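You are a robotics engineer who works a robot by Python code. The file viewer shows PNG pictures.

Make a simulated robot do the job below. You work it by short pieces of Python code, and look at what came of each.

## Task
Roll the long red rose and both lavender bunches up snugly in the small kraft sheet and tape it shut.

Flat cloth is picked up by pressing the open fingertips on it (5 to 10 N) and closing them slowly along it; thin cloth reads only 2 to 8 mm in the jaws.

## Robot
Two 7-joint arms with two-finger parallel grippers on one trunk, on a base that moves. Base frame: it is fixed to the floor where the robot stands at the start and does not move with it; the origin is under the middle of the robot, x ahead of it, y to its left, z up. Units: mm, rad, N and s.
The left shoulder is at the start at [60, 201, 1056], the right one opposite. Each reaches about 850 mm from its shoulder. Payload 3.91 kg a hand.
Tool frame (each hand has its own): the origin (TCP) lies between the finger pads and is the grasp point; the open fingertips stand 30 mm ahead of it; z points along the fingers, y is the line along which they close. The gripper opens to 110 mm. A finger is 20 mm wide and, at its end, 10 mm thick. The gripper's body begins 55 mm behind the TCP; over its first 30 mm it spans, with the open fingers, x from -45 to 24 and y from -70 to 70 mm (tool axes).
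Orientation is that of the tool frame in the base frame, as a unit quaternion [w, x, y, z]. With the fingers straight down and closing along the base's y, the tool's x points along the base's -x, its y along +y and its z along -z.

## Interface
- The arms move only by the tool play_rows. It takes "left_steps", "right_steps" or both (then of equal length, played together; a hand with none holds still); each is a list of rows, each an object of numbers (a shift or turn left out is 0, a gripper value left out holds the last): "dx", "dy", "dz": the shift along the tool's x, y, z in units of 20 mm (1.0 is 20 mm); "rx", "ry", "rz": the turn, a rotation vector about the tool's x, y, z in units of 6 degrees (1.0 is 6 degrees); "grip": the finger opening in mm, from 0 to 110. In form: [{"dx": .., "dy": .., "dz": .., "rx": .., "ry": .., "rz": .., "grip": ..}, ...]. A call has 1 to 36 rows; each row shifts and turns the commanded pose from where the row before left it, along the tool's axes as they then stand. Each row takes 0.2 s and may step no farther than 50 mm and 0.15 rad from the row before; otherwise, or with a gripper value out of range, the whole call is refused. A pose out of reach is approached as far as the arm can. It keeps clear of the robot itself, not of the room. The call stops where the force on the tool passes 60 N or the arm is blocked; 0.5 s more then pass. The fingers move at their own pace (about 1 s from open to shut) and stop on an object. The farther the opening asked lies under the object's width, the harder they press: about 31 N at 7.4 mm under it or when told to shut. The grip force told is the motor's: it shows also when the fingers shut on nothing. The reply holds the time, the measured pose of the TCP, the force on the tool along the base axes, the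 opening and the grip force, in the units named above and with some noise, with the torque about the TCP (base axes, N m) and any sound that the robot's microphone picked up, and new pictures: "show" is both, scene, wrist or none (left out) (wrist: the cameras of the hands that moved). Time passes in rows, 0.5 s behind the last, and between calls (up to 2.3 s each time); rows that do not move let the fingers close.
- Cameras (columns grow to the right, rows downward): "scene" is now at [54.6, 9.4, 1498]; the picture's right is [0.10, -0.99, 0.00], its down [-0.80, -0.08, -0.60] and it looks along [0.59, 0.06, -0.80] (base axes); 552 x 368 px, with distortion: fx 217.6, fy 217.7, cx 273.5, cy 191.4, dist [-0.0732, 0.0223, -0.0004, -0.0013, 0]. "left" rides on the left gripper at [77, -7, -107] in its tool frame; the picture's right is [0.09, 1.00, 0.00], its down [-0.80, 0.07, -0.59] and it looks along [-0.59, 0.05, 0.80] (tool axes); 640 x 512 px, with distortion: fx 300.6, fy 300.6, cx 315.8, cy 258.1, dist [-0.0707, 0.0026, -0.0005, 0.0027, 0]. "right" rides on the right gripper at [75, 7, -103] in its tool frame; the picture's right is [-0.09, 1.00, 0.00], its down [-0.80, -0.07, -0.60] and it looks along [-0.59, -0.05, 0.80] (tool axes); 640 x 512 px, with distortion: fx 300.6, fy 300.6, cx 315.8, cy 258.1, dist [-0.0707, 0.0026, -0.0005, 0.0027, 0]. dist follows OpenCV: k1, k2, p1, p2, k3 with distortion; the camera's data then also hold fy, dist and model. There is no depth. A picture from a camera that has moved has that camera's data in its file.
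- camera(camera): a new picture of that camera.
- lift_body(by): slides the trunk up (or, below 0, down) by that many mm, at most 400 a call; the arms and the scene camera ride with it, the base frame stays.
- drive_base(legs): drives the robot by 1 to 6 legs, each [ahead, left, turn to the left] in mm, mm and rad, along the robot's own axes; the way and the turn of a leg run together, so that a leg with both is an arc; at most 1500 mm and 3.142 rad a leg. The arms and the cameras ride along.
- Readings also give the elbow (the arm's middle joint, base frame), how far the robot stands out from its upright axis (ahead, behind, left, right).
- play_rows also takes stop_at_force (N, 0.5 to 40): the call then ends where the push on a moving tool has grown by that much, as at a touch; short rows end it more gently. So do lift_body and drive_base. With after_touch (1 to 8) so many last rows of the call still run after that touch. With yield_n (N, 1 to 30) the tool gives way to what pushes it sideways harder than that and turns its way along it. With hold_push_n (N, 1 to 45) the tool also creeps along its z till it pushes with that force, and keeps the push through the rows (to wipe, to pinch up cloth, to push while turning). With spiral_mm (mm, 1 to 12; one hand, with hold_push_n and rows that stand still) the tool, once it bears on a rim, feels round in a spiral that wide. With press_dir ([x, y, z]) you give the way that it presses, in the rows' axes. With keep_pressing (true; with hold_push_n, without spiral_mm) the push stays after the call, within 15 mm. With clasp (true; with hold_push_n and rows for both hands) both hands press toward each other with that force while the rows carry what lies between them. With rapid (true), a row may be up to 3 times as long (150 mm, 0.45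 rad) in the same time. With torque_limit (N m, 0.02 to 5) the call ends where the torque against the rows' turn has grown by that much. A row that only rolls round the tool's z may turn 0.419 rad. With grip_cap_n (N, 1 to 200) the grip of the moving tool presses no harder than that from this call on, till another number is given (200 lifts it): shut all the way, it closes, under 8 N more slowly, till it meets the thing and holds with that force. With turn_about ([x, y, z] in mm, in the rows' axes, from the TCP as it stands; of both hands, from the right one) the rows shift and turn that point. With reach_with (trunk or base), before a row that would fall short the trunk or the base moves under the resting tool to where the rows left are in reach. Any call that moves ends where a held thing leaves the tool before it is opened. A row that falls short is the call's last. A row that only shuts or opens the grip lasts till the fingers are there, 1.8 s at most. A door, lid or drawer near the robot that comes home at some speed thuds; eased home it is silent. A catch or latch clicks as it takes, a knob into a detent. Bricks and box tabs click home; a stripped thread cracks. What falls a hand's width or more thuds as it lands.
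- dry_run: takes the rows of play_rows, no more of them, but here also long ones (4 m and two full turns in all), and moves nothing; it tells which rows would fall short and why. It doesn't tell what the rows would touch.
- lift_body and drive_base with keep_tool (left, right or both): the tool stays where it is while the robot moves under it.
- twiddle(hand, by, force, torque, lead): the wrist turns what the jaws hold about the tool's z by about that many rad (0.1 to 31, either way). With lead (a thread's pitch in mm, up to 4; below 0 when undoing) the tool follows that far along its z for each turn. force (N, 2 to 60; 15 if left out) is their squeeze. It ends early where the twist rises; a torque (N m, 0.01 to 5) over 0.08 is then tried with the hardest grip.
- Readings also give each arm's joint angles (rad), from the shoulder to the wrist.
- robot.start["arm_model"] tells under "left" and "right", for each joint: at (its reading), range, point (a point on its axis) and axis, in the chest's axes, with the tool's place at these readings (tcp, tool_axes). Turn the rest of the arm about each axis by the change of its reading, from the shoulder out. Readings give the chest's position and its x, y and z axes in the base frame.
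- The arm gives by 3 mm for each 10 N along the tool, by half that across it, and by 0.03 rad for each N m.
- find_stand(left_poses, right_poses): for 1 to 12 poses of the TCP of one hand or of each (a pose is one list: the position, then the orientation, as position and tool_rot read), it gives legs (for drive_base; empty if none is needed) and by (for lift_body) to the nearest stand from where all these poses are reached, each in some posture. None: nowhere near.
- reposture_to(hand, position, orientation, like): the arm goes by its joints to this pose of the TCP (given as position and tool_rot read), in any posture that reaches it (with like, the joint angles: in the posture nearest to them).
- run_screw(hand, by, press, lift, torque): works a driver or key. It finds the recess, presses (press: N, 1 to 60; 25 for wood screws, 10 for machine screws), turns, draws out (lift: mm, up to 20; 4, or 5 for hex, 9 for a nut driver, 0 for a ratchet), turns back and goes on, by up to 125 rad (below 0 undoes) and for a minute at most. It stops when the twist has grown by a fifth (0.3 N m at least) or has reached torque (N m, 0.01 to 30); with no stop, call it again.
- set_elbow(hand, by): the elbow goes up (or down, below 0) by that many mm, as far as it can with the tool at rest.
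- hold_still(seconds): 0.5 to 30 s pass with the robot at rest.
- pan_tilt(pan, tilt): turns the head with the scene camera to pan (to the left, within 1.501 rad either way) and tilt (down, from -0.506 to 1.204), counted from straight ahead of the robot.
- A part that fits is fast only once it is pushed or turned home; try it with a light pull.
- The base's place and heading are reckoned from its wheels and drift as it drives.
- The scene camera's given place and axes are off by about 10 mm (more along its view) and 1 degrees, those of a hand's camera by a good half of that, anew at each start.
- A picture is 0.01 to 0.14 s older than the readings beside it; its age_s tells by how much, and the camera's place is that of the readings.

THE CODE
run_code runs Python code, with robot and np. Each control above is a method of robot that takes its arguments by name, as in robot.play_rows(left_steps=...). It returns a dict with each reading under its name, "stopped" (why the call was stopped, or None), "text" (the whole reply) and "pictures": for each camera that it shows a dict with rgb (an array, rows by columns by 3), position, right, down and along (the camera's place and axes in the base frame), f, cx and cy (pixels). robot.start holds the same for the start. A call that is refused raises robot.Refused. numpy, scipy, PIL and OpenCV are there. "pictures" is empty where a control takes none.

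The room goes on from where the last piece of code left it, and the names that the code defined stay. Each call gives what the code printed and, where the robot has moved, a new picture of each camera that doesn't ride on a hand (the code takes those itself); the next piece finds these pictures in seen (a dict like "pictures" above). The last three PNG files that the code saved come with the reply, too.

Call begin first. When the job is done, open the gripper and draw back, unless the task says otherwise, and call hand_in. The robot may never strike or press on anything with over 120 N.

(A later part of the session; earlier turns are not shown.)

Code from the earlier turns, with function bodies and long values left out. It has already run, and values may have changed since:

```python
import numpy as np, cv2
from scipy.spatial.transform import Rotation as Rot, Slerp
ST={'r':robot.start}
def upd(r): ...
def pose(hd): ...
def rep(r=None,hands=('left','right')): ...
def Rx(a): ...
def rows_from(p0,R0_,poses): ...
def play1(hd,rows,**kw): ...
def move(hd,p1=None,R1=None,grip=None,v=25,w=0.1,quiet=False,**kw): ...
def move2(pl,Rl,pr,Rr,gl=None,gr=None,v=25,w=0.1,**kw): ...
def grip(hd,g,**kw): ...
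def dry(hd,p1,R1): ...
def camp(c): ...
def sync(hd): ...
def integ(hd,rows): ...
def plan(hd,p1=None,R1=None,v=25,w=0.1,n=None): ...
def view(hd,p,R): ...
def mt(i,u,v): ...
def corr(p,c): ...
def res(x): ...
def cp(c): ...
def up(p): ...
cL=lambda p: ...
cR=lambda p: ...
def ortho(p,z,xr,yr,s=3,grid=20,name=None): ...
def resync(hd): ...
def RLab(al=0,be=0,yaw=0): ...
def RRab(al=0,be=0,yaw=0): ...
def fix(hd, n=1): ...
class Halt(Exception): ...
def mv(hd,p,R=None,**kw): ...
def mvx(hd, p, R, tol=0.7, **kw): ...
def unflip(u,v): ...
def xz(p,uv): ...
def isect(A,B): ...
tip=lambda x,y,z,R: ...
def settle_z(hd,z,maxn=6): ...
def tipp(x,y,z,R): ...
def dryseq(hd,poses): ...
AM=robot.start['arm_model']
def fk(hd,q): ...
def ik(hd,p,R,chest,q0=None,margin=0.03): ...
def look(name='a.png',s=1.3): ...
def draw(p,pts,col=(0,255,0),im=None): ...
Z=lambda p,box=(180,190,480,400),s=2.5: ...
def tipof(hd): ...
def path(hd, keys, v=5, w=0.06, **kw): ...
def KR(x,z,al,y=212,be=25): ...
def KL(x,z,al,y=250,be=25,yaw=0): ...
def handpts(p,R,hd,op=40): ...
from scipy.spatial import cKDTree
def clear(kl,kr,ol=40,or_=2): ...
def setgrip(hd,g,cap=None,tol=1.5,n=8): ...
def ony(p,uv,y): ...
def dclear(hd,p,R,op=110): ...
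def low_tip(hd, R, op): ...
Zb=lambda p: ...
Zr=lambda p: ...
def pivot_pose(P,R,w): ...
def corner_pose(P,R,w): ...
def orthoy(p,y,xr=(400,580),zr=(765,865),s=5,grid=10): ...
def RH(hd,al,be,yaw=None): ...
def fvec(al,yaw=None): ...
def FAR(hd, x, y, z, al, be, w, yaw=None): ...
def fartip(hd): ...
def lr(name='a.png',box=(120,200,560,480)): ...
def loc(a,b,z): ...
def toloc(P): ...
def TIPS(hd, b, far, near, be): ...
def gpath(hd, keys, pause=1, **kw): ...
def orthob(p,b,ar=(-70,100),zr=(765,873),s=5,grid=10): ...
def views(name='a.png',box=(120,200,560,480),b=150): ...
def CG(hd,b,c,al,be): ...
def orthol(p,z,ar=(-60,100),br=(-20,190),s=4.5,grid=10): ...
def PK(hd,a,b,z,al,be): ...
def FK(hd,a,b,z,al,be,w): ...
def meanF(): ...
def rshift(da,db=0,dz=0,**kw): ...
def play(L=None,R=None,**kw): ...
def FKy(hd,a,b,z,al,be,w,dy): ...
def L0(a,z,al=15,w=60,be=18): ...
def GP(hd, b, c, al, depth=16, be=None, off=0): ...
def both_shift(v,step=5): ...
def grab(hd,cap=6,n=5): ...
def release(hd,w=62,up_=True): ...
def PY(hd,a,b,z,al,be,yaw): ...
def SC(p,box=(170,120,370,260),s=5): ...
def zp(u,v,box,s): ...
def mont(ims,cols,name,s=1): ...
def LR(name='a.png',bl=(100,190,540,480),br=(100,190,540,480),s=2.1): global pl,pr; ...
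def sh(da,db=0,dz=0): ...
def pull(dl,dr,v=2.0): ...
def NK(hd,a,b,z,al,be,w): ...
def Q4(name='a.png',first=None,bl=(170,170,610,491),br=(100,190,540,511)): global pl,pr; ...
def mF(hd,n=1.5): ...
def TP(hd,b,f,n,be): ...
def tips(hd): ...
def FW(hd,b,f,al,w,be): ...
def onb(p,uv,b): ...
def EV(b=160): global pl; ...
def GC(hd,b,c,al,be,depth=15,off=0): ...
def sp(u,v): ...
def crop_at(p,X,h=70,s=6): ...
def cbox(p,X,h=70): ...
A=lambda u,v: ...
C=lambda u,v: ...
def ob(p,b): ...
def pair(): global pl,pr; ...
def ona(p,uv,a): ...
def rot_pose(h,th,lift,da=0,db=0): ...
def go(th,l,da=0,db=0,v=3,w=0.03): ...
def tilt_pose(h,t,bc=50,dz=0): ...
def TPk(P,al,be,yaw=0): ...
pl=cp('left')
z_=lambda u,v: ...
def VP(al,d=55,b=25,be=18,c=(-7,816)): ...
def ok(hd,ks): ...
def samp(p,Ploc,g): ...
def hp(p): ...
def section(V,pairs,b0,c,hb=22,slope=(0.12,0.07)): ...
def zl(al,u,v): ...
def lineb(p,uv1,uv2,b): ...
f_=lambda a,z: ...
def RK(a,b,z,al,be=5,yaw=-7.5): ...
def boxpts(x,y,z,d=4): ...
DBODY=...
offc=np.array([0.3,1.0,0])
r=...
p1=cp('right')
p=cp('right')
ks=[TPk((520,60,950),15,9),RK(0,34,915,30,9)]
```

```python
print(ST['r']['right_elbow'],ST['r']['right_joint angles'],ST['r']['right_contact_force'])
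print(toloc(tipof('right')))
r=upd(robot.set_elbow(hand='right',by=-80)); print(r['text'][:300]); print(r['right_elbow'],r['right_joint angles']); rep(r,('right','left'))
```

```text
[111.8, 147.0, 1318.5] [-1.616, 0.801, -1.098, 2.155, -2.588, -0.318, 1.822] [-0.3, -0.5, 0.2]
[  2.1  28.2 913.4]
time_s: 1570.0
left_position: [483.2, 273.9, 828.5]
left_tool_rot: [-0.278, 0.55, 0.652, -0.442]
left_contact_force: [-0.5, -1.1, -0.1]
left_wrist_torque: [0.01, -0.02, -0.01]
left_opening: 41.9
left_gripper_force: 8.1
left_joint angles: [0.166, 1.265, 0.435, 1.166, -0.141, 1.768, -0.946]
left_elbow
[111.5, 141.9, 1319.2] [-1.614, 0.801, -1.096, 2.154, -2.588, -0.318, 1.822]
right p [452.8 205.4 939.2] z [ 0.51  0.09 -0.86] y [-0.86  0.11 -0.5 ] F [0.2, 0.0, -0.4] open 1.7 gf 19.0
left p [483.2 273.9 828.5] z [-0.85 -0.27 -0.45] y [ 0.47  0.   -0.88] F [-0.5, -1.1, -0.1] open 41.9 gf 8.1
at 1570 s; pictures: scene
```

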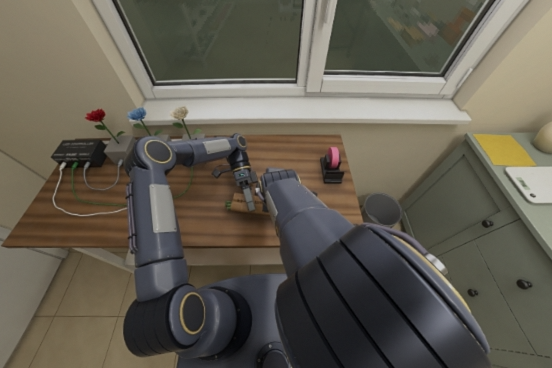

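```python
print(ST['r']['text'][-700:])
m=robot.start['arm_model']['right']; print(m)
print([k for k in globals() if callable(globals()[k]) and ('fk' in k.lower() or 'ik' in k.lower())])
```

```text
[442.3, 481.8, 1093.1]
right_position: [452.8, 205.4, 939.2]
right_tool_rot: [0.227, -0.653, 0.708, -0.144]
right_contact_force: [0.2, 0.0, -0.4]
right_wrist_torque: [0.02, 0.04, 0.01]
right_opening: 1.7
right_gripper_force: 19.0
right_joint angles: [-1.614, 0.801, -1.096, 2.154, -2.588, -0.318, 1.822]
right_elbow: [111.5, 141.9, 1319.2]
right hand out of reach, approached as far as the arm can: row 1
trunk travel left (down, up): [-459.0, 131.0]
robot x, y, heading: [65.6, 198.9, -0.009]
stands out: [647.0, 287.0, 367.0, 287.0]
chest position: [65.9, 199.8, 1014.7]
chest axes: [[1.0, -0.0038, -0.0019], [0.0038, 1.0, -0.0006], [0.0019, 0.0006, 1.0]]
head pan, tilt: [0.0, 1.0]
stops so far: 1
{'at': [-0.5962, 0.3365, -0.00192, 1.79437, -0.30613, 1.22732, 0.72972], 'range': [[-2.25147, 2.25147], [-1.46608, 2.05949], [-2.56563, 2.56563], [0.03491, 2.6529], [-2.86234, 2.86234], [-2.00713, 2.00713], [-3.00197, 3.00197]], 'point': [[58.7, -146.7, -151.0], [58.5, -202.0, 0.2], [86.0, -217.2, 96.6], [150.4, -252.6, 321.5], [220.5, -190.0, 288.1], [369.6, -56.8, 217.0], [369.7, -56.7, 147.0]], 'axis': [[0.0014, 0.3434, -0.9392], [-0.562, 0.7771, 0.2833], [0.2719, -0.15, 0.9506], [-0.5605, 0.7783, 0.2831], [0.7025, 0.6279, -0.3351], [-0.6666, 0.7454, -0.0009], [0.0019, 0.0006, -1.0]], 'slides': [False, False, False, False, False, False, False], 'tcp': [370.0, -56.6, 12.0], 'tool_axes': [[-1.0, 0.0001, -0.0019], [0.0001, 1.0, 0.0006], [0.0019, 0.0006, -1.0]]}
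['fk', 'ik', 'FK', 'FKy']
at 1570 s; pictures: none, as the robot has not moved
```

```python
ch=np.array(ST['r']['chest position'])
def family(hd,k,n=120,seed=0):
    rng=np.random.default_rng(seed); rg=np.array(AM[hd]['range']); S=[]
    for i in range(n):
        q,e=ik(hd,k[0],k[1],ch,rng.uniform(rg[:,0],rg[:,1]))
        if e<1.5: S.append((q,fk(hd,q)[2][3]+ch))
    S.sort(key=lambda s:(np.sign(s[0][5]),s[1][2])); last=None
    for q,el in S:
        if last is None or np.linalg.norm(q-last)>0.25: print(q.round(2),el.round(0)); last=q
for nm,k in (('hover',RK(0,34,900,30,9)),('touch',RK(2,36,866,40,9)),('tack',RK(-10,36,844,15,7))):
    print(nm); family('right',k,80)
```

```text
hover
[ 0.18  1.07  1.28  2.16  1.41 -1.47 -2.75] [ 416. -107. 1149.]
[ 1.37 -1.44  1.6   2.16 -1.67 -0.89  1.18] [  58.  291. 1170.]
[ 0.07  0.85  1.06  2.16  1.52 -1.21 -2.72] [ 378.  -95. 1218.]
[-0.06  0.72  0.87  2.16  1.6  -1.04 -2.72] [ 347.  -77. 1258.]
[-1.7   1.05 -1.26  2.16 -2.01 -0.47  1.36] [  87.  212. 1274.]
[ 1.45 -1.02  1.9   2.16 -2.04 -0.45  1.39] [  90.  206. 1279.]
[-0.26  0.61  0.61  2.16  1.68 -0.86 -2.74] [ 311.  -51. 1292.]
[-0.46  0.55  0.36  2.16  1.77 -0.72 -2.77] [ 282.  -27. 1313.]
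[-1.57  0.83 -1.03  2.16 -2.57 -0.27  1.84] [ 123.  152. 1316.]
[ 1.61 -0.77  2.18  2.16 -2.83 -0.24  2.08] [ 134.  137. 1323.]
[-0.8   0.52 -0.04  2.16  1.92 -0.54 -2.85] [ 242.   10. 1332.]
[ 1.73 -0.68  2.35  2.16  2.83 -0.24  2.65] [ 158.  104. 1334.]
[-1.41  0.68 -0.79  2.16  2.83 -0.24  2.65] [ 158.  104. 1334.]
[ 1.77 -0.65  2.4   2.16  2.68 -0.25  2.8 ] [ 165.   95. 1336.]
[ 1.84 -0.62  2.49  2.16  2.48 -0.28  2.97] [ 176.   82. 1338.]
[-1.3   0.62 -0.65  2.16  2.48 -0.28  2.97] [ 176.   82. 1338.]
[-1.04  0.54 -0.33  2.16  2.09 -0.42 -2.97] [ 213.   40. 1338.]
[ 0.24  1.56  1.62  2.16 -1.99  1.98  0.24] [453. -79. 992.]
[ 0.22  1.24  1.41  2.16 -1.81  1.65  0.35] [ 436. -106. 1095.]
[ 0.17  1.06  1.27  2.16 -1.72  1.45  0.39] [ 414. -107. 1154.]
[ 1.37 -1.44  1.6   2.16  1.47  0.89 -1.96] [  58.  291. 1170.]
[ 0.1   0.9   1.12  2.16 -1.65  1.27  0.41] [ 388.  -99. 1203.]
[ 1.38 -1.3   1.69  2.16  1.39  0.74 -1.93] [  63.  267. 1209.]
[ 0.03  0.81  1.01  2.16 -1.6   1.16  0.42] [ 369.  -90. 1231.]
[-0.2   0.63  0.68  2.16 -1.48  0.9   0.41] [ 320.  -58. 1285.]
[-1.63  0.91 -1.13  2.16  0.87  0.34 -1.57] [ 107.  177. 1301.]
[-0.36  0.57  0.49  2.16 -1.42  0.79  0.39] [ 296.  -39. 1304.]
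[-0.59  0.53  0.2   2.16 -1.32  0.65  0.35] [ 265.  -12. 1322.]
[-1.49  0.74 -0.9   2.16  0.07  0.23 -0.84] [ 143.  124. 1328.]
[ 1.67 -0.73  2.26  2.16  0.01  0.23 -0.79] [ 145.  121. 1329.]
[-0.74  0.52  0.03  2.16 -1.25  0.57  0.31] [ 248.    4. 1329.]
[-1.44  0.7  -0.84  2.16 -0.16  0.23 -0.63] [ 152.  113. 1332.]
[-1.4   0.67 -0.77  2.16 -0.36  0.24 -0.44] [ 161.  101. 1335.]
[ 1.82 -0.63  2.46  2.16 -0.6   0.27 -0.22] [ 173.   86. 1338.]
[-1.32  0.63 -0.68  2.16 -0.61  0.28 -0.21] [ 173.   86. 1338.]
[-1.15  0.57 -0.46  2.16 -0.93  0.36  0.07] [ 198.   56. 1340.]
touch
[ 0.24  1.62  1.42  2.26  0.87 -1.98 -2.84] [452. -72. 973.]
[-1.82  1.44 -1.32  2.26 -1.32 -0.56  0.96] [  43.  288. 1168.]
[ 1.33 -1.44  1.83  2.26 -1.32 -0.56  0.96] [  43.  288. 1169.]
[-0.02  1.    0.95  2.26  1.19 -1.35 -2.47] [ 408.  -61. 1189.]
[ 1.35 -1.36  1.88  2.26 -1.32 -0.47  0.91] [  52.  277. 1192.]
[-0.29  0.79  0.6   2.26  1.27 -1.05 -2.35] [ 354.  -20. 1262.]
[-1.65  1.07 -1.03  2.26 -1.02 -0.15  0.48] [ 100.  220. 1268.]
[ 1.5  -1.05  2.13  2.26 -0.93 -0.13  0.37] [ 104.  215. 1273.]
[-1.61  1.01 -0.96  2.26 -0.6  -0.09  0.02] [ 114.  205. 1282.]
[-0.46  0.72  0.4   2.26  1.29 -0.91 -2.3 ] [ 325.    4. 1287.]
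[-1.56  0.95 -0.89  2.26  0.29 -0.08 -0.9 ] [ 128.  190. 1293.]
[-0.57  0.7   0.27  2.26  1.3  -0.83 -2.27] [ 307.   19. 1299.]
[-1.53  0.92 -0.85  2.26  0.69 -0.1  -1.32] [ 136.  181. 1299.]
[ 1.7  -0.86  2.39  2.26  1.1  -0.18 -1.77] [ 156.  161. 1309.]
[-0.82  0.68 -0.02  2.26  1.32 -0.66 -2.21] [ 268.   54. 1316.]
[ 0.24  1.62  1.42  2.26 -2.27  1.98  0.3 ] [452. -72. 973.]
[ 0.16  1.31  1.23  2.26 -2.09  1.69  0.51] [ 447.  -82. 1079.]
[ 1.33 -1.44  1.83  2.26  1.82  0.56 -2.19] [  43.  288. 1169.]
[ 0.03  1.05  1.01  2.26 -1.98  1.41  0.65] [ 417.  -67. 1170.]
[-0.17  0.85  0.74  2.26 -1.9   1.16  0.75] [ 375.  -37. 1239.]
[ 1.48 -1.08  2.1   2.26  2.08  0.16 -2.62] [  97.  222. 1266.]
[-1.66  1.08 -1.04  2.26  2.09  0.16 -2.63] [  98.  222. 1266.]
[-0.34  0.77  0.54  2.26 -1.87  1.    0.81] [ 345.  -13. 1271.]
[ 1.55 -1.    2.19  2.26  2.72  0.08  2.97] [ 117.  201. 1285.]
[-1.6   1.   -0.95  2.26  2.72  0.08  2.97] [ 117.  201. 1285.]
[ 1.55 -0.99  2.2   2.26  2.75  0.08  2.94] [ 118.  201. 1285.]
[-1.59  0.99 -0.94  2.26  2.77  0.08  2.92] [ 118.  200. 1285.]
[-0.45  0.73  0.41  2.26 -1.85  0.91  0.84] [ 326.    3. 1286.]
[ 1.55 -0.99  2.2   2.26  2.83  0.08  2.86] [ 119.  199. 1286.]
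[-1.59  0.99 -0.94  2.26  2.83  0.08  2.86] [ 119.  199. 1286.]
[-1.56  0.95 -0.89  2.26 -2.83  0.08  2.22] [ 128.  189. 1293.]
[-1.54  0.94 -0.88  2.26 -2.65  0.09  2.03] [ 131.  186. 1296.]
[-0.61  0.69  0.22  2.26 -1.83  0.8   0.88] [ 301.   25. 1302.]
[ 1.65 -0.89  2.34  2.26 -2.19  0.13  1.55] [ 145.  171. 1304.]
[-0.7   0.68  0.12  2.26 -1.83  0.74  0.9 ] [ 287.   37. 1309.]
[ 1.75 -0.82  2.46  2.26 -1.94  0.23  1.25] [ 169.  148. 1314.]
[-0.89  0.68 -0.09  2.26 -1.82  0.62  0.95] [ 258.   62. 1318.]
[-1.23  0.75 -0.49  2.26 -1.85  0.37  1.09] [ 200.  117. 1322.]
[-1.02  0.69 -0.25  2.26 -1.82  0.53  1.  ] [ 237.   82. 1322.]
tack
[ 0.25  1.26  1.27  2.05  1.5  -1.47 -2.86] [ 436. -113. 1087.]
[ 1.55 -1.44  1.73  2.05 -1.75 -1.01  1.24] [ 116.  297. 1172.]
[ 0.06  0.93  0.93  2.05  1.71 -1.07 -2.88] [ 394.  -88. 1200.]
[-0.15  0.77  0.63  2.05  1.87 -0.84 -2.94] [ 357.  -53. 1255.]
[ 1.65 -1.11  2.    2.05 -2.04 -0.67  1.4 ] [ 147.  231. 1259.]
[-0.19  0.75  0.57  2.05  1.91 -0.8  -2.96] [ 351.  -46. 1262.]
[-1.47  1.06 -1.09  2.05 -2.12 -0.61  1.45] [ 155.  217. 1270.]
[-1.35  0.91 -0.9   2.05 -2.43 -0.46  1.7 ] [ 183.  171. 1299.]
[-1.25  0.83 -0.76  2.05 -2.72 -0.4   1.94] [ 202.  141. 1311.]
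[ 1.91 -0.82  2.41  2.05 -2.77 -0.39  1.99] [ 206.  136. 1312.]
[-0.72  0.66 -0.08  2.05  2.39 -0.48  2.97] [ 280.   35. 1312.]
[-1.21  0.8  -0.7   2.05 -2.83 -0.38  2.04] [ 209.  131. 1314.]
[-0.87  0.68 -0.27  2.05  2.62 -0.41  2.78] [ 261.   60. 1318.]
[-0.98  0.7  -0.4   2.05  2.83 -0.38  2.6 ] [ 246.   79. 1319.]
[ 0.31  1.73  1.62  2.05 -1.94  1.98  0.16] [442. -79. 930.]
[ 0.29  1.41  1.4   2.05 -1.74  1.64  0.26] [ 444. -110. 1032.]
[-1.61  1.76 -1.64  2.05  1.59  1.36 -1.93] [ 111.  331. 1070.]
[ 0.18  1.09  1.12  2.05 -1.55  1.28  0.28] [ 419. -106. 1144.]
[ 1.55 -1.44  1.73  2.05  1.39  1.01 -1.9 ] [ 116.  297. 1172.]
[-0.08  0.81  0.72  2.05 -1.32  0.9   0.22] [ 368.  -64. 1241.]
[-0.29  0.71  0.45  2.05 -1.16  0.72  0.14] [ 336.  -31. 1277.]
[-1.43  1.01 -1.03  2.05  0.94  0.56 -1.63] [ 163.  203. 1281.]
[-0.32  0.7   0.4   2.05 -1.14  0.7   0.12] [ 331.  -25. 1281.]
[-0.48  0.67  0.21  2.05 -1.    0.6   0.03] [ 3.100e+02 -1.000e+00  1.297e+03]
[-1.36  0.92 -0.91  2.05  0.73  0.47 -1.46] [ 181.  174. 1298.]
[-0.59  0.66  0.08  2.05 -0.9   0.54 -0.05] [ 297.   15. 1305.]
[-1.23  0.82 -0.73  2.05  0.37  0.39 -1.15] [ 206.  136. 1312.]
[ 1.91 -0.81  2.41  2.05  0.37  0.39 -1.15] [ 206.  136. 1312.]
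[-0.77  0.67 -0.14  2.05 -0.68  0.45 -0.22] [ 274.   43. 1314.]
[ 2.   -0.76  2.54  2.05  0.09  0.37 -0.91] [ 222.  113. 1317.]
[-0.88  0.68 -0.28  2.05 -0.51  0.41 -0.37] [ 260.   62. 1318.]
[-1.09  0.74 -0.54  2.05 -0.04  0.37 -0.79] [ 230.  102. 1319.]
[-0.92  0.69 -0.33  2.05 -0.43  0.4  -0.44] [ 254.   69. 1319.]
[-1.03  0.72 -0.47  2.05 -0.19  0.37 -0.65] [ 239.   90. 1319.]
at 1570 s; pictures: none, as the robot has not moved
```

```python
sync('right')
ks=[TPk((510,120,950),18,10),TPk((520,20,985),15,12),TPk((510,-70,1000),15,14)]
o=ok('right',ks); print(o)
if o=='OK':
    for k in ks:
        path('right',[k],v=12,w=0.08); print(ST['r']['right_joint angles'],ST['r']['right_elbow'])
```

```text
OK
right p [500.6 112.4 978.9] z [ 0.31  0.17 -0.94] y [-0.95  0.   -0.31] F [0.0, 0.2, -0.1] open 1.7 gf 18.9
[-1.344, 0.653, -1.276, 1.976, -2.539, -0.733, 1.307] [169.6, 94.4, 1335.7]
right p [ 511.    10.8 1014.8] z [ 0.25  0.2  -0.95] y [-0.97  0.01 -0.26] F [0.4, -0.2, -0.3] open 1.7 gf 18.6
[-1.21, 0.574, -1.484, 1.864, -2.552, -0.988, 1.054] [189.7, 63.2, 1340.8]
right p [ 502.5  -79.7 1030.3] z [ 0.25  0.24 -0.94] y [-0.97  0.   -0.26] F [-0.1, 0.3, -0.1] open 1.7 gf 18.2
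[-1.044, 0.513, -1.6, 1.792, -2.532, -1.134, 0.806] [202.5, 31.7, 1339.9]
at 1577 s; pictures: scene
```

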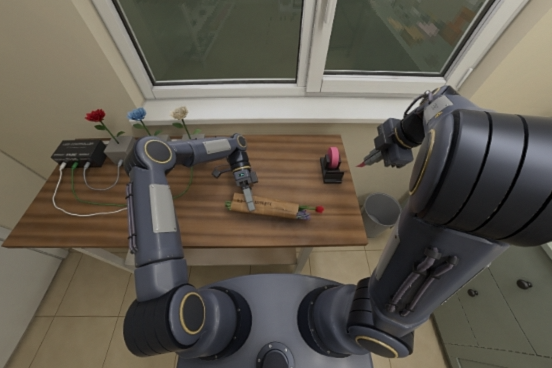

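```python
k=TPk((500,-60,1050),15,14)
path('right',[k],v=12,w=0.08)
qa=np.array(ST['r']['right_joint angles']); ch=np.array(ST['r']['chest position'])
for q0 in ([0,0.6,0.8,1.8,-1.3,1.0,0.4],[-0.3,0.3,0.4,1.8,-1.0,0.7,0.3]):
    qb,e=ik('right',k[0],k[1],ch,np.array(q0)); print(qb.round(2),e)
    for s in np.linspace(0,1,7):
        p_,R_,pts=fk('right',qa+(qb-qa)*s); print((p_+ch).round(0),R_[:,2].round(2),(pts[3]+ch).round(0))
```

```text
right p [ 492.7  -70.4 1080.7] z [ 0.25  0.24 -0.94] y [-0.97  0.   -0.26] F [0.9, -0.5, -0.7] open 1.7 gf 18.9
[ 0.51  0.03  0.47  1.73 -0.11  1.12 -1.66] 0.0025154722976857185
[ 492.  -69. 1082.] [ 0.25  0.24 -0.94] [ 190.   55. 1341.]
[ 600.  -61. 1077.] [ 0.62  0.33 -0.71] [ 219.    8. 1339.]
[ 664. -102. 1094.] [ 0.87  0.17 -0.47] [ 227.  -41. 1335.]
[ 671. -165. 1095.] [ 0.89 -0.11 -0.43] [ 218.  -83. 1330.]
[ 631. -194. 1074.] [ 0.74 -0.25 -0.62] [ 195. -113. 1327.]
[ 568. -157. 1058.] [ 0.52 -0.1  -0.85] [ 165. -127. 1327.]
[ 492.  -67. 1078.] [ 0.25  0.24 -0.94] [ 135. -124. 1330.]
[ 0.14  0.03  0.08  1.73 -0.09  1.12 -1.68] 0.002107372813849201
[ 492.  -69. 1082.] [ 0.25  0.24 -0.94] [ 190.   55. 1341.]
[ 599.  -62. 1090.] [ 0.64  0.32 -0.7 ] [ 211.   13. 1341.]
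[ 661. -102. 1115.] [ 0.88  0.15 -0.45] [ 217.  -30. 1339.]
[ 667. -164. 1117.] [ 0.9  -0.14 -0.4 ] [ 210.  -67. 1336.]
[ 629. -193. 1088.] [ 0.75 -0.29 -0.6 ] [ 191.  -97. 1333.]
[ 567. -156. 1063.] [ 0.51 -0.13 -0.85] [ 165. -115. 1331.]
[ 492.  -67. 1078.] [ 0.25  0.24 -0.94] [ 135. -120. 1332.]
at 1578 s; pictures: scene
```

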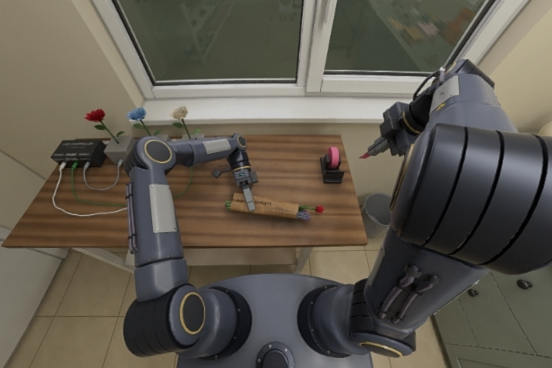

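```python
qb,e=ik('right',k[0],k[1],ch,np.array([0.14,0.03,0.08,1.73,-0.09,1.12,-1.68]))
r0=ST['r']
r=upd(robot.reposture_to(hand='right',position=list(r0['right_position']),orientation=list(r0['right_tool_rot']),like=[float(x) for x in qb]))
print(r['stopped'],r['right_joint angles'],r['right_elbow']); rep(r,('right','left')); sync('right')
p=cp('right'); pl=cp('left')
mont([Z(p,(220,190,420,460),3.4)],2,'c.png')
```

```text
Traceback (most recent call last):
  File "code270", line 3, in <module>
    r=upd(robot.reposture_to(hand='right',position=list(r0['right_position']),orientation=list(r0['right_tool_rot']),like=[float(x) for x in qb]))
          ~~~~~~~~~~~~~~~~~~^^^^^^^^^^^^^^^^^^^^^^^^^^^^^^^^^^^^^^^^^^^^^^^^^^^^^^^^^^^^^^^^^^^^^^^^^^^^^^^^^^^^^^^^^^^^^^^^^^^^^^^^^^^^^^^^^^^^^
Refused: it found no way there; nothing moved
at 1578 s; pictures: scene
```

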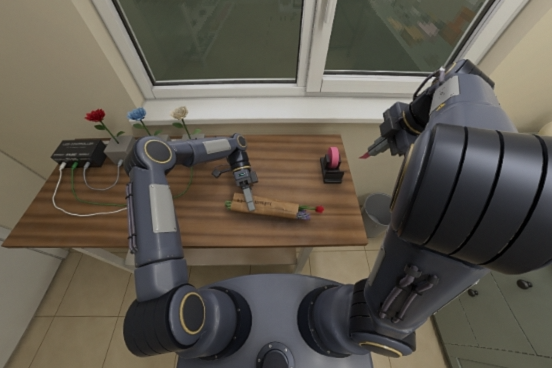

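```python
def quat(R):
    x,y,z,w=Rot.from_matrix(R).as_quat(); return [float(w),float(x),float(y),float(z)]
def repq(hd,q):
    p_,R_,_=fk(hd,q); ch=np.array(ST['r']['chest position'])
    r=upd(robot.reposture_to(hand=hd,position=[float(x) for x in p_+ch],orientation=quat(R_),like=[float(x) for x in q]))
    print(r['stopped'],r[hd+'_joint angles'],r[hd+'_elbow']); rep(r,('right','left')); sync(hd)
qa=np.array(ST['r']['right_joint angles'])
for s in (0.6,1.0):
    repq('right',qa+(qb-qa)*s)
p=cp('right')
mont([Z(p,(220,190,420,460),3.4)],2,'c.png')
```

```text
Traceback (most recent call last):
  File "code271", line 9, in <module>
    repq('right',qa+(qb-qa)*s)
    ~~~~^^^^^^^^^^^^^^^^^^^^^^
  File "code271", line 5, in repq
    r=upd(robot.reposture_to(hand=hd,position=[float(x) for x in p_+ch],orientation=quat(R_),like=[float(x) for x in q]))
          ~~~~~~~~~~~~~~~~~~^^^^^^^^^^^^^^^^^^^^^^^^^^^^^^^^^^^^^^^^^^^^^^^^^^^^^^^^^^^^^^^^^^^^^^^^^^^^^^^^^^^^^^^^^^^^
Refused: it found no way there; nothing moved
at 1578 s; pictures: scene
```

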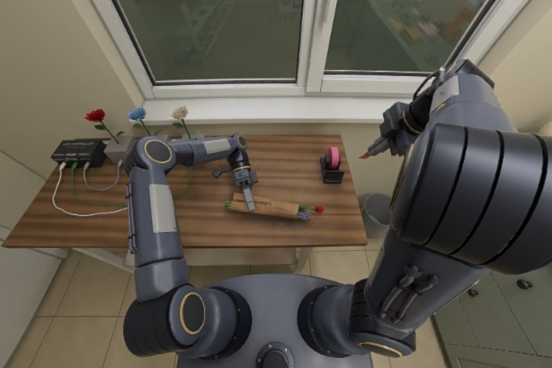

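```python
print(ST['r']['right_joint angles'],ST['r']['right_elbow'])
family('right',pose('right'),50)
r=upd(robot.set_elbow(hand='right',by=-60)); print([l for l in r['text'].split('\n') if 'reach' in l or 'elbow' in l]); print(r['right_joint angles']); rep(r,('right','left'))
```

```text
[-1.197, 0.559, -1.792, 1.719, -2.524, -1.299, 0.846] [190.2, 57.6, 1340.4]
[ 1.07  1.03  2.09  1.72  1.96 -1.84  2.33] [ 264. -301. 1092.]
[ 1.27  0.67  1.85  1.72  2.28 -1.48  2.12] [ 187. -282. 1195.]
[ 1.38  0.39  1.67  1.72  2.57 -1.27  1.88] [ 149. -228. 1266.]
[-1.02  0.9  -2.    1.72 -2.18 -1.57  0.57] [ 263.  136. 1290.]
[ 1.4   0.26  1.57  1.72  2.72 -1.21  1.75] [ 140. -195. 1293.]
[ 2.1  -0.85  1.18  1.72 -2.22 -1.53  0.61] [ 252.  127. 1300.]
[ 1.37  0.17  1.46  1.72  2.83 -1.17  1.65] [ 136. -170. 1308.]
[ 2.03 -0.72  1.26  1.72 -2.35 -1.41  0.7 ] [ 223.   98. 1322.]
[-1.12  0.71 -1.88  1.72 -2.36 -1.41  0.71] [ 221.   95. 1324.]
[-1.22  0.47 -1.72  1.72 -2.63 -1.24  0.94] [ 177.   27. 1347.]
[ 1.88 -0.3   1.53  1.72 -2.83 -1.17  1.11] [ 155.  -23. 1351.]
[-1.26  0.3  -1.61  1.72 -2.83 -1.17  1.11] [ 155.  -23. 1351.]
[ 0.99  1.14  2.18  1.72 -1.28  1.98 -0.76] [ 295. -292. 1059.]
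[ 1.15  0.9   2.    1.72 -1.08  1.7  -0.87] [ 235. -302. 1128.]
[ 1.32  0.55  1.78  1.72 -0.75  1.38 -1.12] [ 168. -262. 1227.]
[ 1.37  0.17  1.46  1.72 -0.31  1.17 -1.49] [ 136. -170. 1309.]
[ 1.05  0.06  1.03  1.72 -0.16  1.14 -1.62] [ 135. -135. 1326.]
[ 0.79  0.04  0.75  1.72 -0.13  1.14 -1.65] [ 135. -129. 1328.]
[ 0.56  0.04  0.51  1.72 -0.11  1.14 -1.66] [ 135. -125. 1330.]
[ 0.21  0.03  0.15  1.72 -0.1   1.14 -1.68] [ 135. -121. 1331.]
[-0.02  0.03 -0.09  1.72 -0.09  1.14 -1.68] [ 135. -119. 1332.]
[-0.3   0.03 -0.38  1.72 -0.07  1.14 -1.7 ] [ 136. -116. 1333.]
[-1.02  0.07 -1.15  1.72 -0.    1.13 -1.76] [ 137.  -99. 1338.]
[ 1.97 -0.11  1.81  1.72  0.05  1.13 -1.81] [ 139.  -86. 1342.]
[-1.26  0.33 -1.63  1.72  0.34  1.18 -2.06] [ 158.  -15. 1351.]
['left_elbow: [443.0, 484.9, 1094.9]', 'right_elbow: [264.4, 142.8, 1283.8]']
[-1.016, 0.915, -2.018, 1.721, -2.162, -1.592, 0.56]
right p [ 492.6  -70.2 1080.6] z [ 0.25  0.24 -0.94] y [-0.97  0.01 -0.26] F [-0.4, -0.1, -0.5] open 1.7 gf 18.8
left p [483.  273.4 828.7] z [-0.85 -0.27 -0.45] y [ 0.47  0.   -0.88] F [0.0, -0.2, -0.6] open 41.9 gf 7.6
at 1580 s; pictures: scene
```

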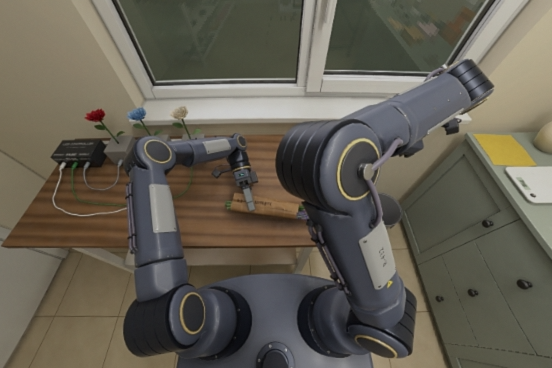

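```python
qa=np.array(ST['r']['right_joint angles']); ch=np.array(ST['r']['chest position'])
kb=TPk((500,20,1020),15,14)
qb,e=ik('right',kb[0],kb[1],ch,np.array([-0.2,0.5,0.3,1.9,-0.8,0.8,-0.3])); print(qb.round(2),e)
for s in np.linspace(0,1,9):
    q=qa+(qb-qa)*s; p_,R_,pts=fk('right',q); print(s,q.round(2),(p_+ch).round(0),R_[:,2].round(2),(pts[3]+ch).round(0),(pts[5]+ch).round(0))
```

```text
[ 0.08  0.09  0.24  1.86 -0.19  0.97 -1.4 ] 0.0013979763243924057
0.0 [-1.02  0.92 -2.02  1.72 -2.16 -1.59  0.56] [ 492.  -69. 1082.] [ 0.25  0.24 -0.94] [ 266.  140. 1287.] [ 440. -119. 1275.]
0.125 [-0.88  0.81 -1.74  1.74 -1.92 -1.27  0.31] [ 571.  -79. 1047.] [ 0.5   0.3  -0.81] [ 281.   94. 1298.] [ 469. -140. 1214.]
0.25 [-0.74  0.71 -1.45  1.76 -1.67 -0.95  0.07] [ 631.  -91. 1031.] [ 0.71  0.27 -0.65] [ 287.   48. 1307.] [ 486. -146. 1165.]
0.375 [-0.6   0.6  -1.17  1.77 -1.42 -0.63 -0.18] [ 666. -111. 1026.] [ 0.84  0.14 -0.53] [ 283.    4. 1314.] [ 494. -139. 1135.]
0.5 [-0.47  0.5  -0.89  1.79 -1.17 -0.31 -0.42] [ 674. -130. 1020.] [ 0.86 -0.02 -0.51] [ 270.  -36. 1318.] [ 498. -125. 1125.]
0.625 [-0.33  0.4  -0.61  1.81 -0.93  0.01 -0.67] [ 657. -131. 1011.] [ 0.79 -0.12 -0.61] [ 249.  -70. 1322.] [ 496. -106. 1135.]
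0.75 [-0.19  0.29 -0.33  1.82 -0.68  0.33 -0.91] [ 620. -105. 1007.] [ 0.65 -0.09 -0.75] [ 221.  -96. 1325.] [ 486.  -86. 1161.]
0.875 [-0.06  0.19 -0.04  1.84 -0.43  0.65 -1.16] [ 566.  -53. 1018.] [ 0.47  0.05 -0.88] [ 189. -113. 1328.] [ 468.  -63. 1199.]
1.0 [ 0.08  0.09  0.24  1.86 -0.19  0.97 -1.4 ] [ 492.   13. 1048.] [ 0.25  0.24 -0.94] [ 154. -121. 1330.] [ 441.  -37. 1240.]
at 1580 s; pictures: none, as the robot has not moved
```

```python
for s in (0.25,0.5,0.75,1.0):
    try: repq('right',qa+(qb-qa)*s)
    except robot.Refused as e_: print(s,e_); break
p=cp('right')
mont([Z(p,(220,190,420,460),3.4)],2,'c.png')
```

```text
None [-0.745, 0.681, -1.433, 1.756, -1.691, -0.929, 0.073] [278.2, 42.1, 1311.8]
right p [ 630.4  -90.6 1032. ] z [ 0.71  0.27 -0.65] y [-0.67 -0.05 -0.74] F [-0.7, 0.3, -0.4] open 1.7 gf 18.9
left p [483.1 273.5 828.3] z [-0.85 -0.27 -0.45] y [ 0.47  0.   -0.88] F [0.1, 0.4, -0.2] open 41.9 gf 8.0
None [-0.44, 0.48, -0.841, 1.787, -1.175, -0.283, -0.447] [263.6, -40.4, 1317.6]
right p [ 674.  -129.9 1018.3] z [ 0.86 -0.03 -0.51] y [-0.51  0.12 -0.85] F [0.4, 0.4, 0.9] open 1.7 gf 18.8
left p [483.1 273.3 828.5] z [-0.85 -0.27 -0.45] y [ 0.47  0.   -0.88] F [-1.8, 0.1, -0.6] open 42.1 gf 7.8
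None [-0.188, 0.291, -0.318, 1.826, -0.691, 0.326, -0.909] [217.4, -96.6, 1323.2]
right p [ 620.7 -105.7 1006. ] z [ 0.65 -0.09 -0.75] y [-0.71  0.26 -0.65] F [0.3, 0.1, -0.3] open 1.7 gf 18.8
left p [483.2 273.3 828.5] z [-0.85 -0.27 -0.45] y [ 0.47  0.   -0.88] F [0.4, -0.3, -1.0] open 42.1 gf 7.7
None [0.044, 0.082, 0.199, 1.861, -0.176, 0.967, -1.414] [151.5, -120.2, 1333.2]
right p [ 491.9   11.4 1047.8] z [ 0.25  0.24 -0.94] y [-0.97  0.01 -0.26] F [-0.3, 0.2, 0.4] open 1.7 gf 18.5
left p [483.2 273.4 828.4] z [-0.85 -0.27 -0.45] y [ 0.47  0.   -0.88] F [-0.5, 0.0, -0.5] open 42.1 gf 7.9
at 1587 s; pictures: scene, c.png
```

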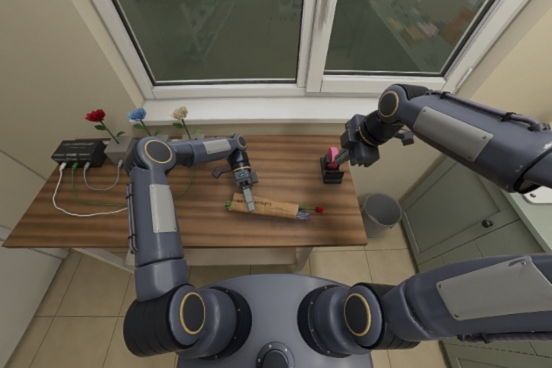

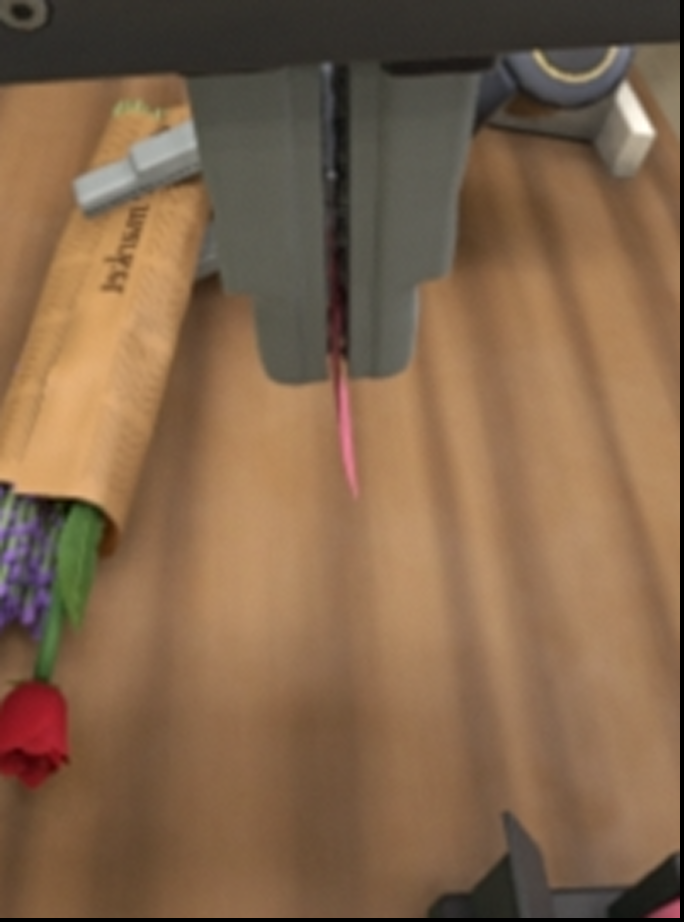

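```python
k1=TPk((500,100,960),10,9)
print(ok('right',[k1]))
path('right',[k1],v=12,w=0.08); print(ST['r']['right_joint angles'],ST['r']['right_elbow'])
r=upd(robot.set_elbow(hand='right',by=-70)); print(r['right_joint angles'],r['right_elbow']); rep(r,('right',))
for be in (5,9):
  for al in (30,40,50,60):
    print(be,al,ok('right',[RK(0,34,910,20,be),RK(-4,36,868,al,be),RK(-10,36,850,al,be)])[:110])
```

```text
OK
right p [494.1  96.6 988.5] z [ 0.17  0.16 -0.97] y [-0.99 -0.01 -0.17] F [0.5, 0.0, 0.2] open 1.7 gf 18.3
[-0.162, 0.318, 0.232, 1.883, -0.398, 0.897, -1.002] [226.8, -97.4, 1322.1]
[0.499, 0.545, 1.126, 1.881, -0.841, 1.119, -0.642] [276.2, -184.0, 1260.2]
right p [495.6  95.2 988.1] z [ 0.17  0.16 -0.97] y [-0.99 -0.01 -0.17] F [-0.1, 0.3, -0.2] open 1.7 gf 18.7
5 30 OK
5 40 OK
5 50 OK
5 60 OK
9 30 OK
9 40 OK
9 50 OK
9 60 OK
at 1591 s; pictures: scene
```

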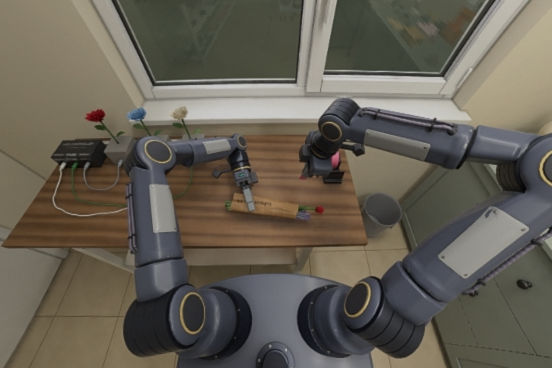

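```python
ks=[RK(0,30,915,25,6),RK(-9,36,882,50,6)]
print(ok('right',ks),[clear(pose('left'),k,42,2) for k in ks])
path('right',ks,v=10,w=0.08); robot.hold_still(seconds=1)
print(ST['r']['right_joint angles'],ST['r']['right_elbow'])
p=cp('right'); pl=cp('left'); ps=cp('scene')
mont([Z(p,(220,190,420,460),3.4),cv2.resize(up(pl),None,fx=1.8,fy=1.8)],2,'c.png')
print(toloc(tipof('right')), ST['r']['left_opening'])
```

```text
OK [(40.6, 5.5, 129.4), (39.8, 5.5, 92.9)]
right p [434.  215.9 901.5] z [ 0.77  0.01 -0.64] y [-0.64  0.08 -0.77] F [0.5, -0.4, -0.6] open 1.7 gf 19.0
[-0.4, 0.855, 0.63, 2.306, -1.922, 1.314, 0.929] [358.6, 11.6, 1254.9]
[ -8.7  36.1 882.3] 42.1
at 1596 s; pictures: scene, c.png
```

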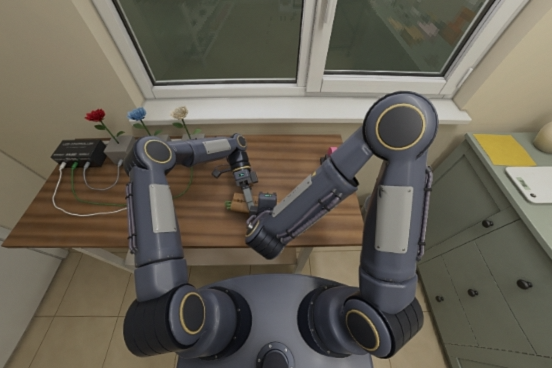

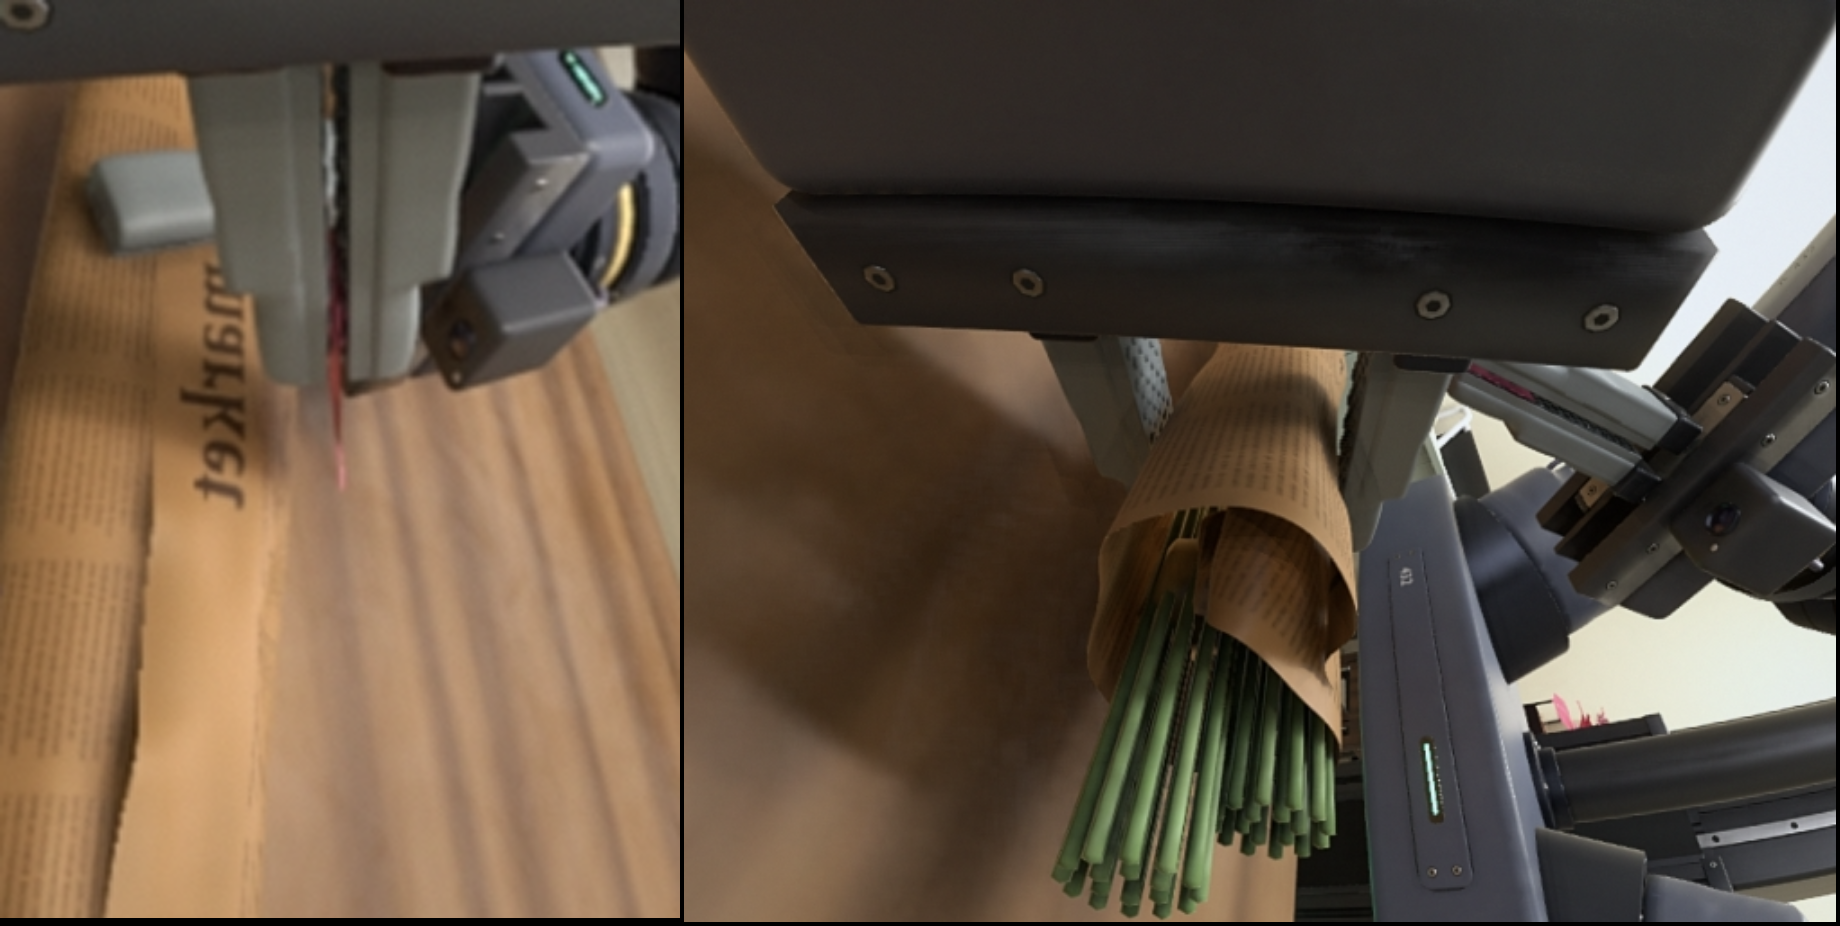

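```python
ims=[]
for a,z in ((-9,870),(-9,863),(-10,857)):
    r=path('right',[RK(a,37,z,50,6)],v=3); robot.hold_still(seconds=0.5)
    p=cp('right'); ims.append(Z(p,(240,230,390,400),4.1)); print(toloc(tipof('right')))
mont(ims,3,'c.png')
```

```text
right p [433.3 217.  890.6] z [ 0.77  0.01 -0.64] y [-0.64  0.08 -0.76] F [0.7, 0.3, -0.3] open 1.7 gf 18.2
[ -9.5  37.1 871.3]
right p [431.9 216.7 882.2] z [ 0.77  0.01 -0.64] y [-0.64  0.08 -0.76] F [0.1, 0.2, 0.3] open 1.7 gf 18.3
[-10.9  36.9 863. ]
right p [431.8 216.8 876.8] z [ 0.77  0.01 -0.64] y [-0.64  0.08 -0.76] F [0.0, -0.1, 0.2] open 1.7 gf 18.9
[-11.   37.  857.6]
at 1601 s; pictures: scene, c.png
```

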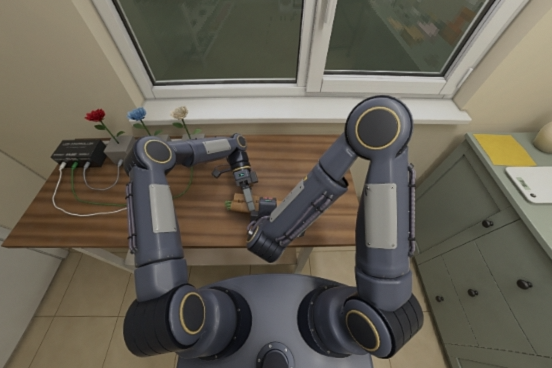

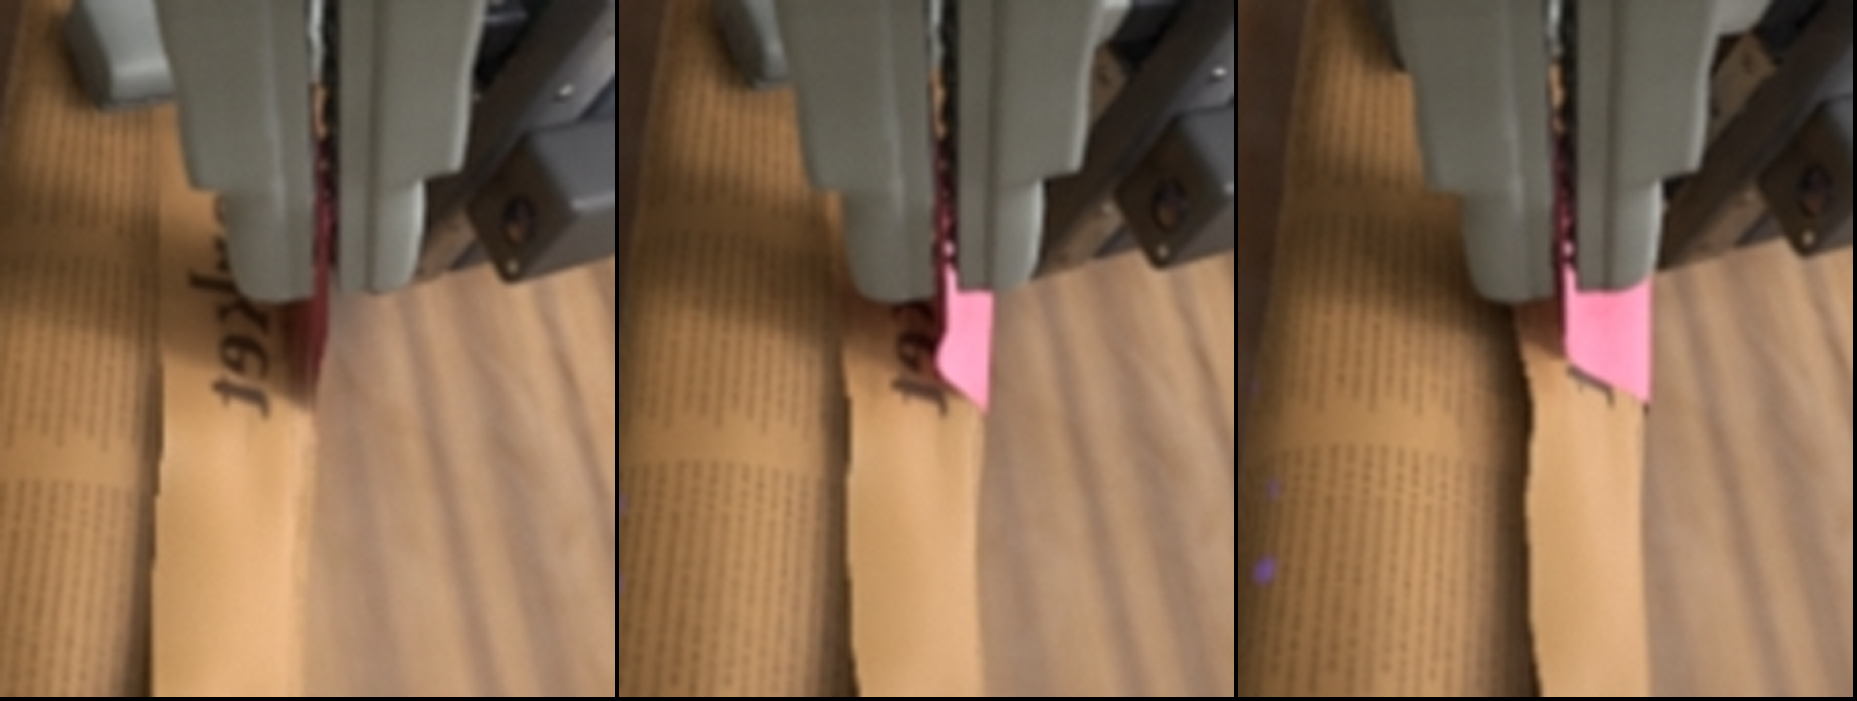

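```python
p=cp('right'); pl=cp('left'); ps=cp('scene')
g=lambda im,gm=0.7:(255*(im/255.)**gm).astype('u1')
mont([g(Z(p,(200,190,420,510),2.9)),g(Z(pl,(200,170,560,500),2.8))],2,'c.png')
mont([g(Z(p,(270,260,360,350),10))],2,'b.png')
print(mF('right'),mF('left'),ST['r']['left_opening'],ST['r']['left_gripper_force'])
```

```text
[ 0.4 -0.3  0.6] [ 0.8  0.2 -1. ] 42.1 7.6
at 1604 s; pictures: scene, c.png, b.png
```

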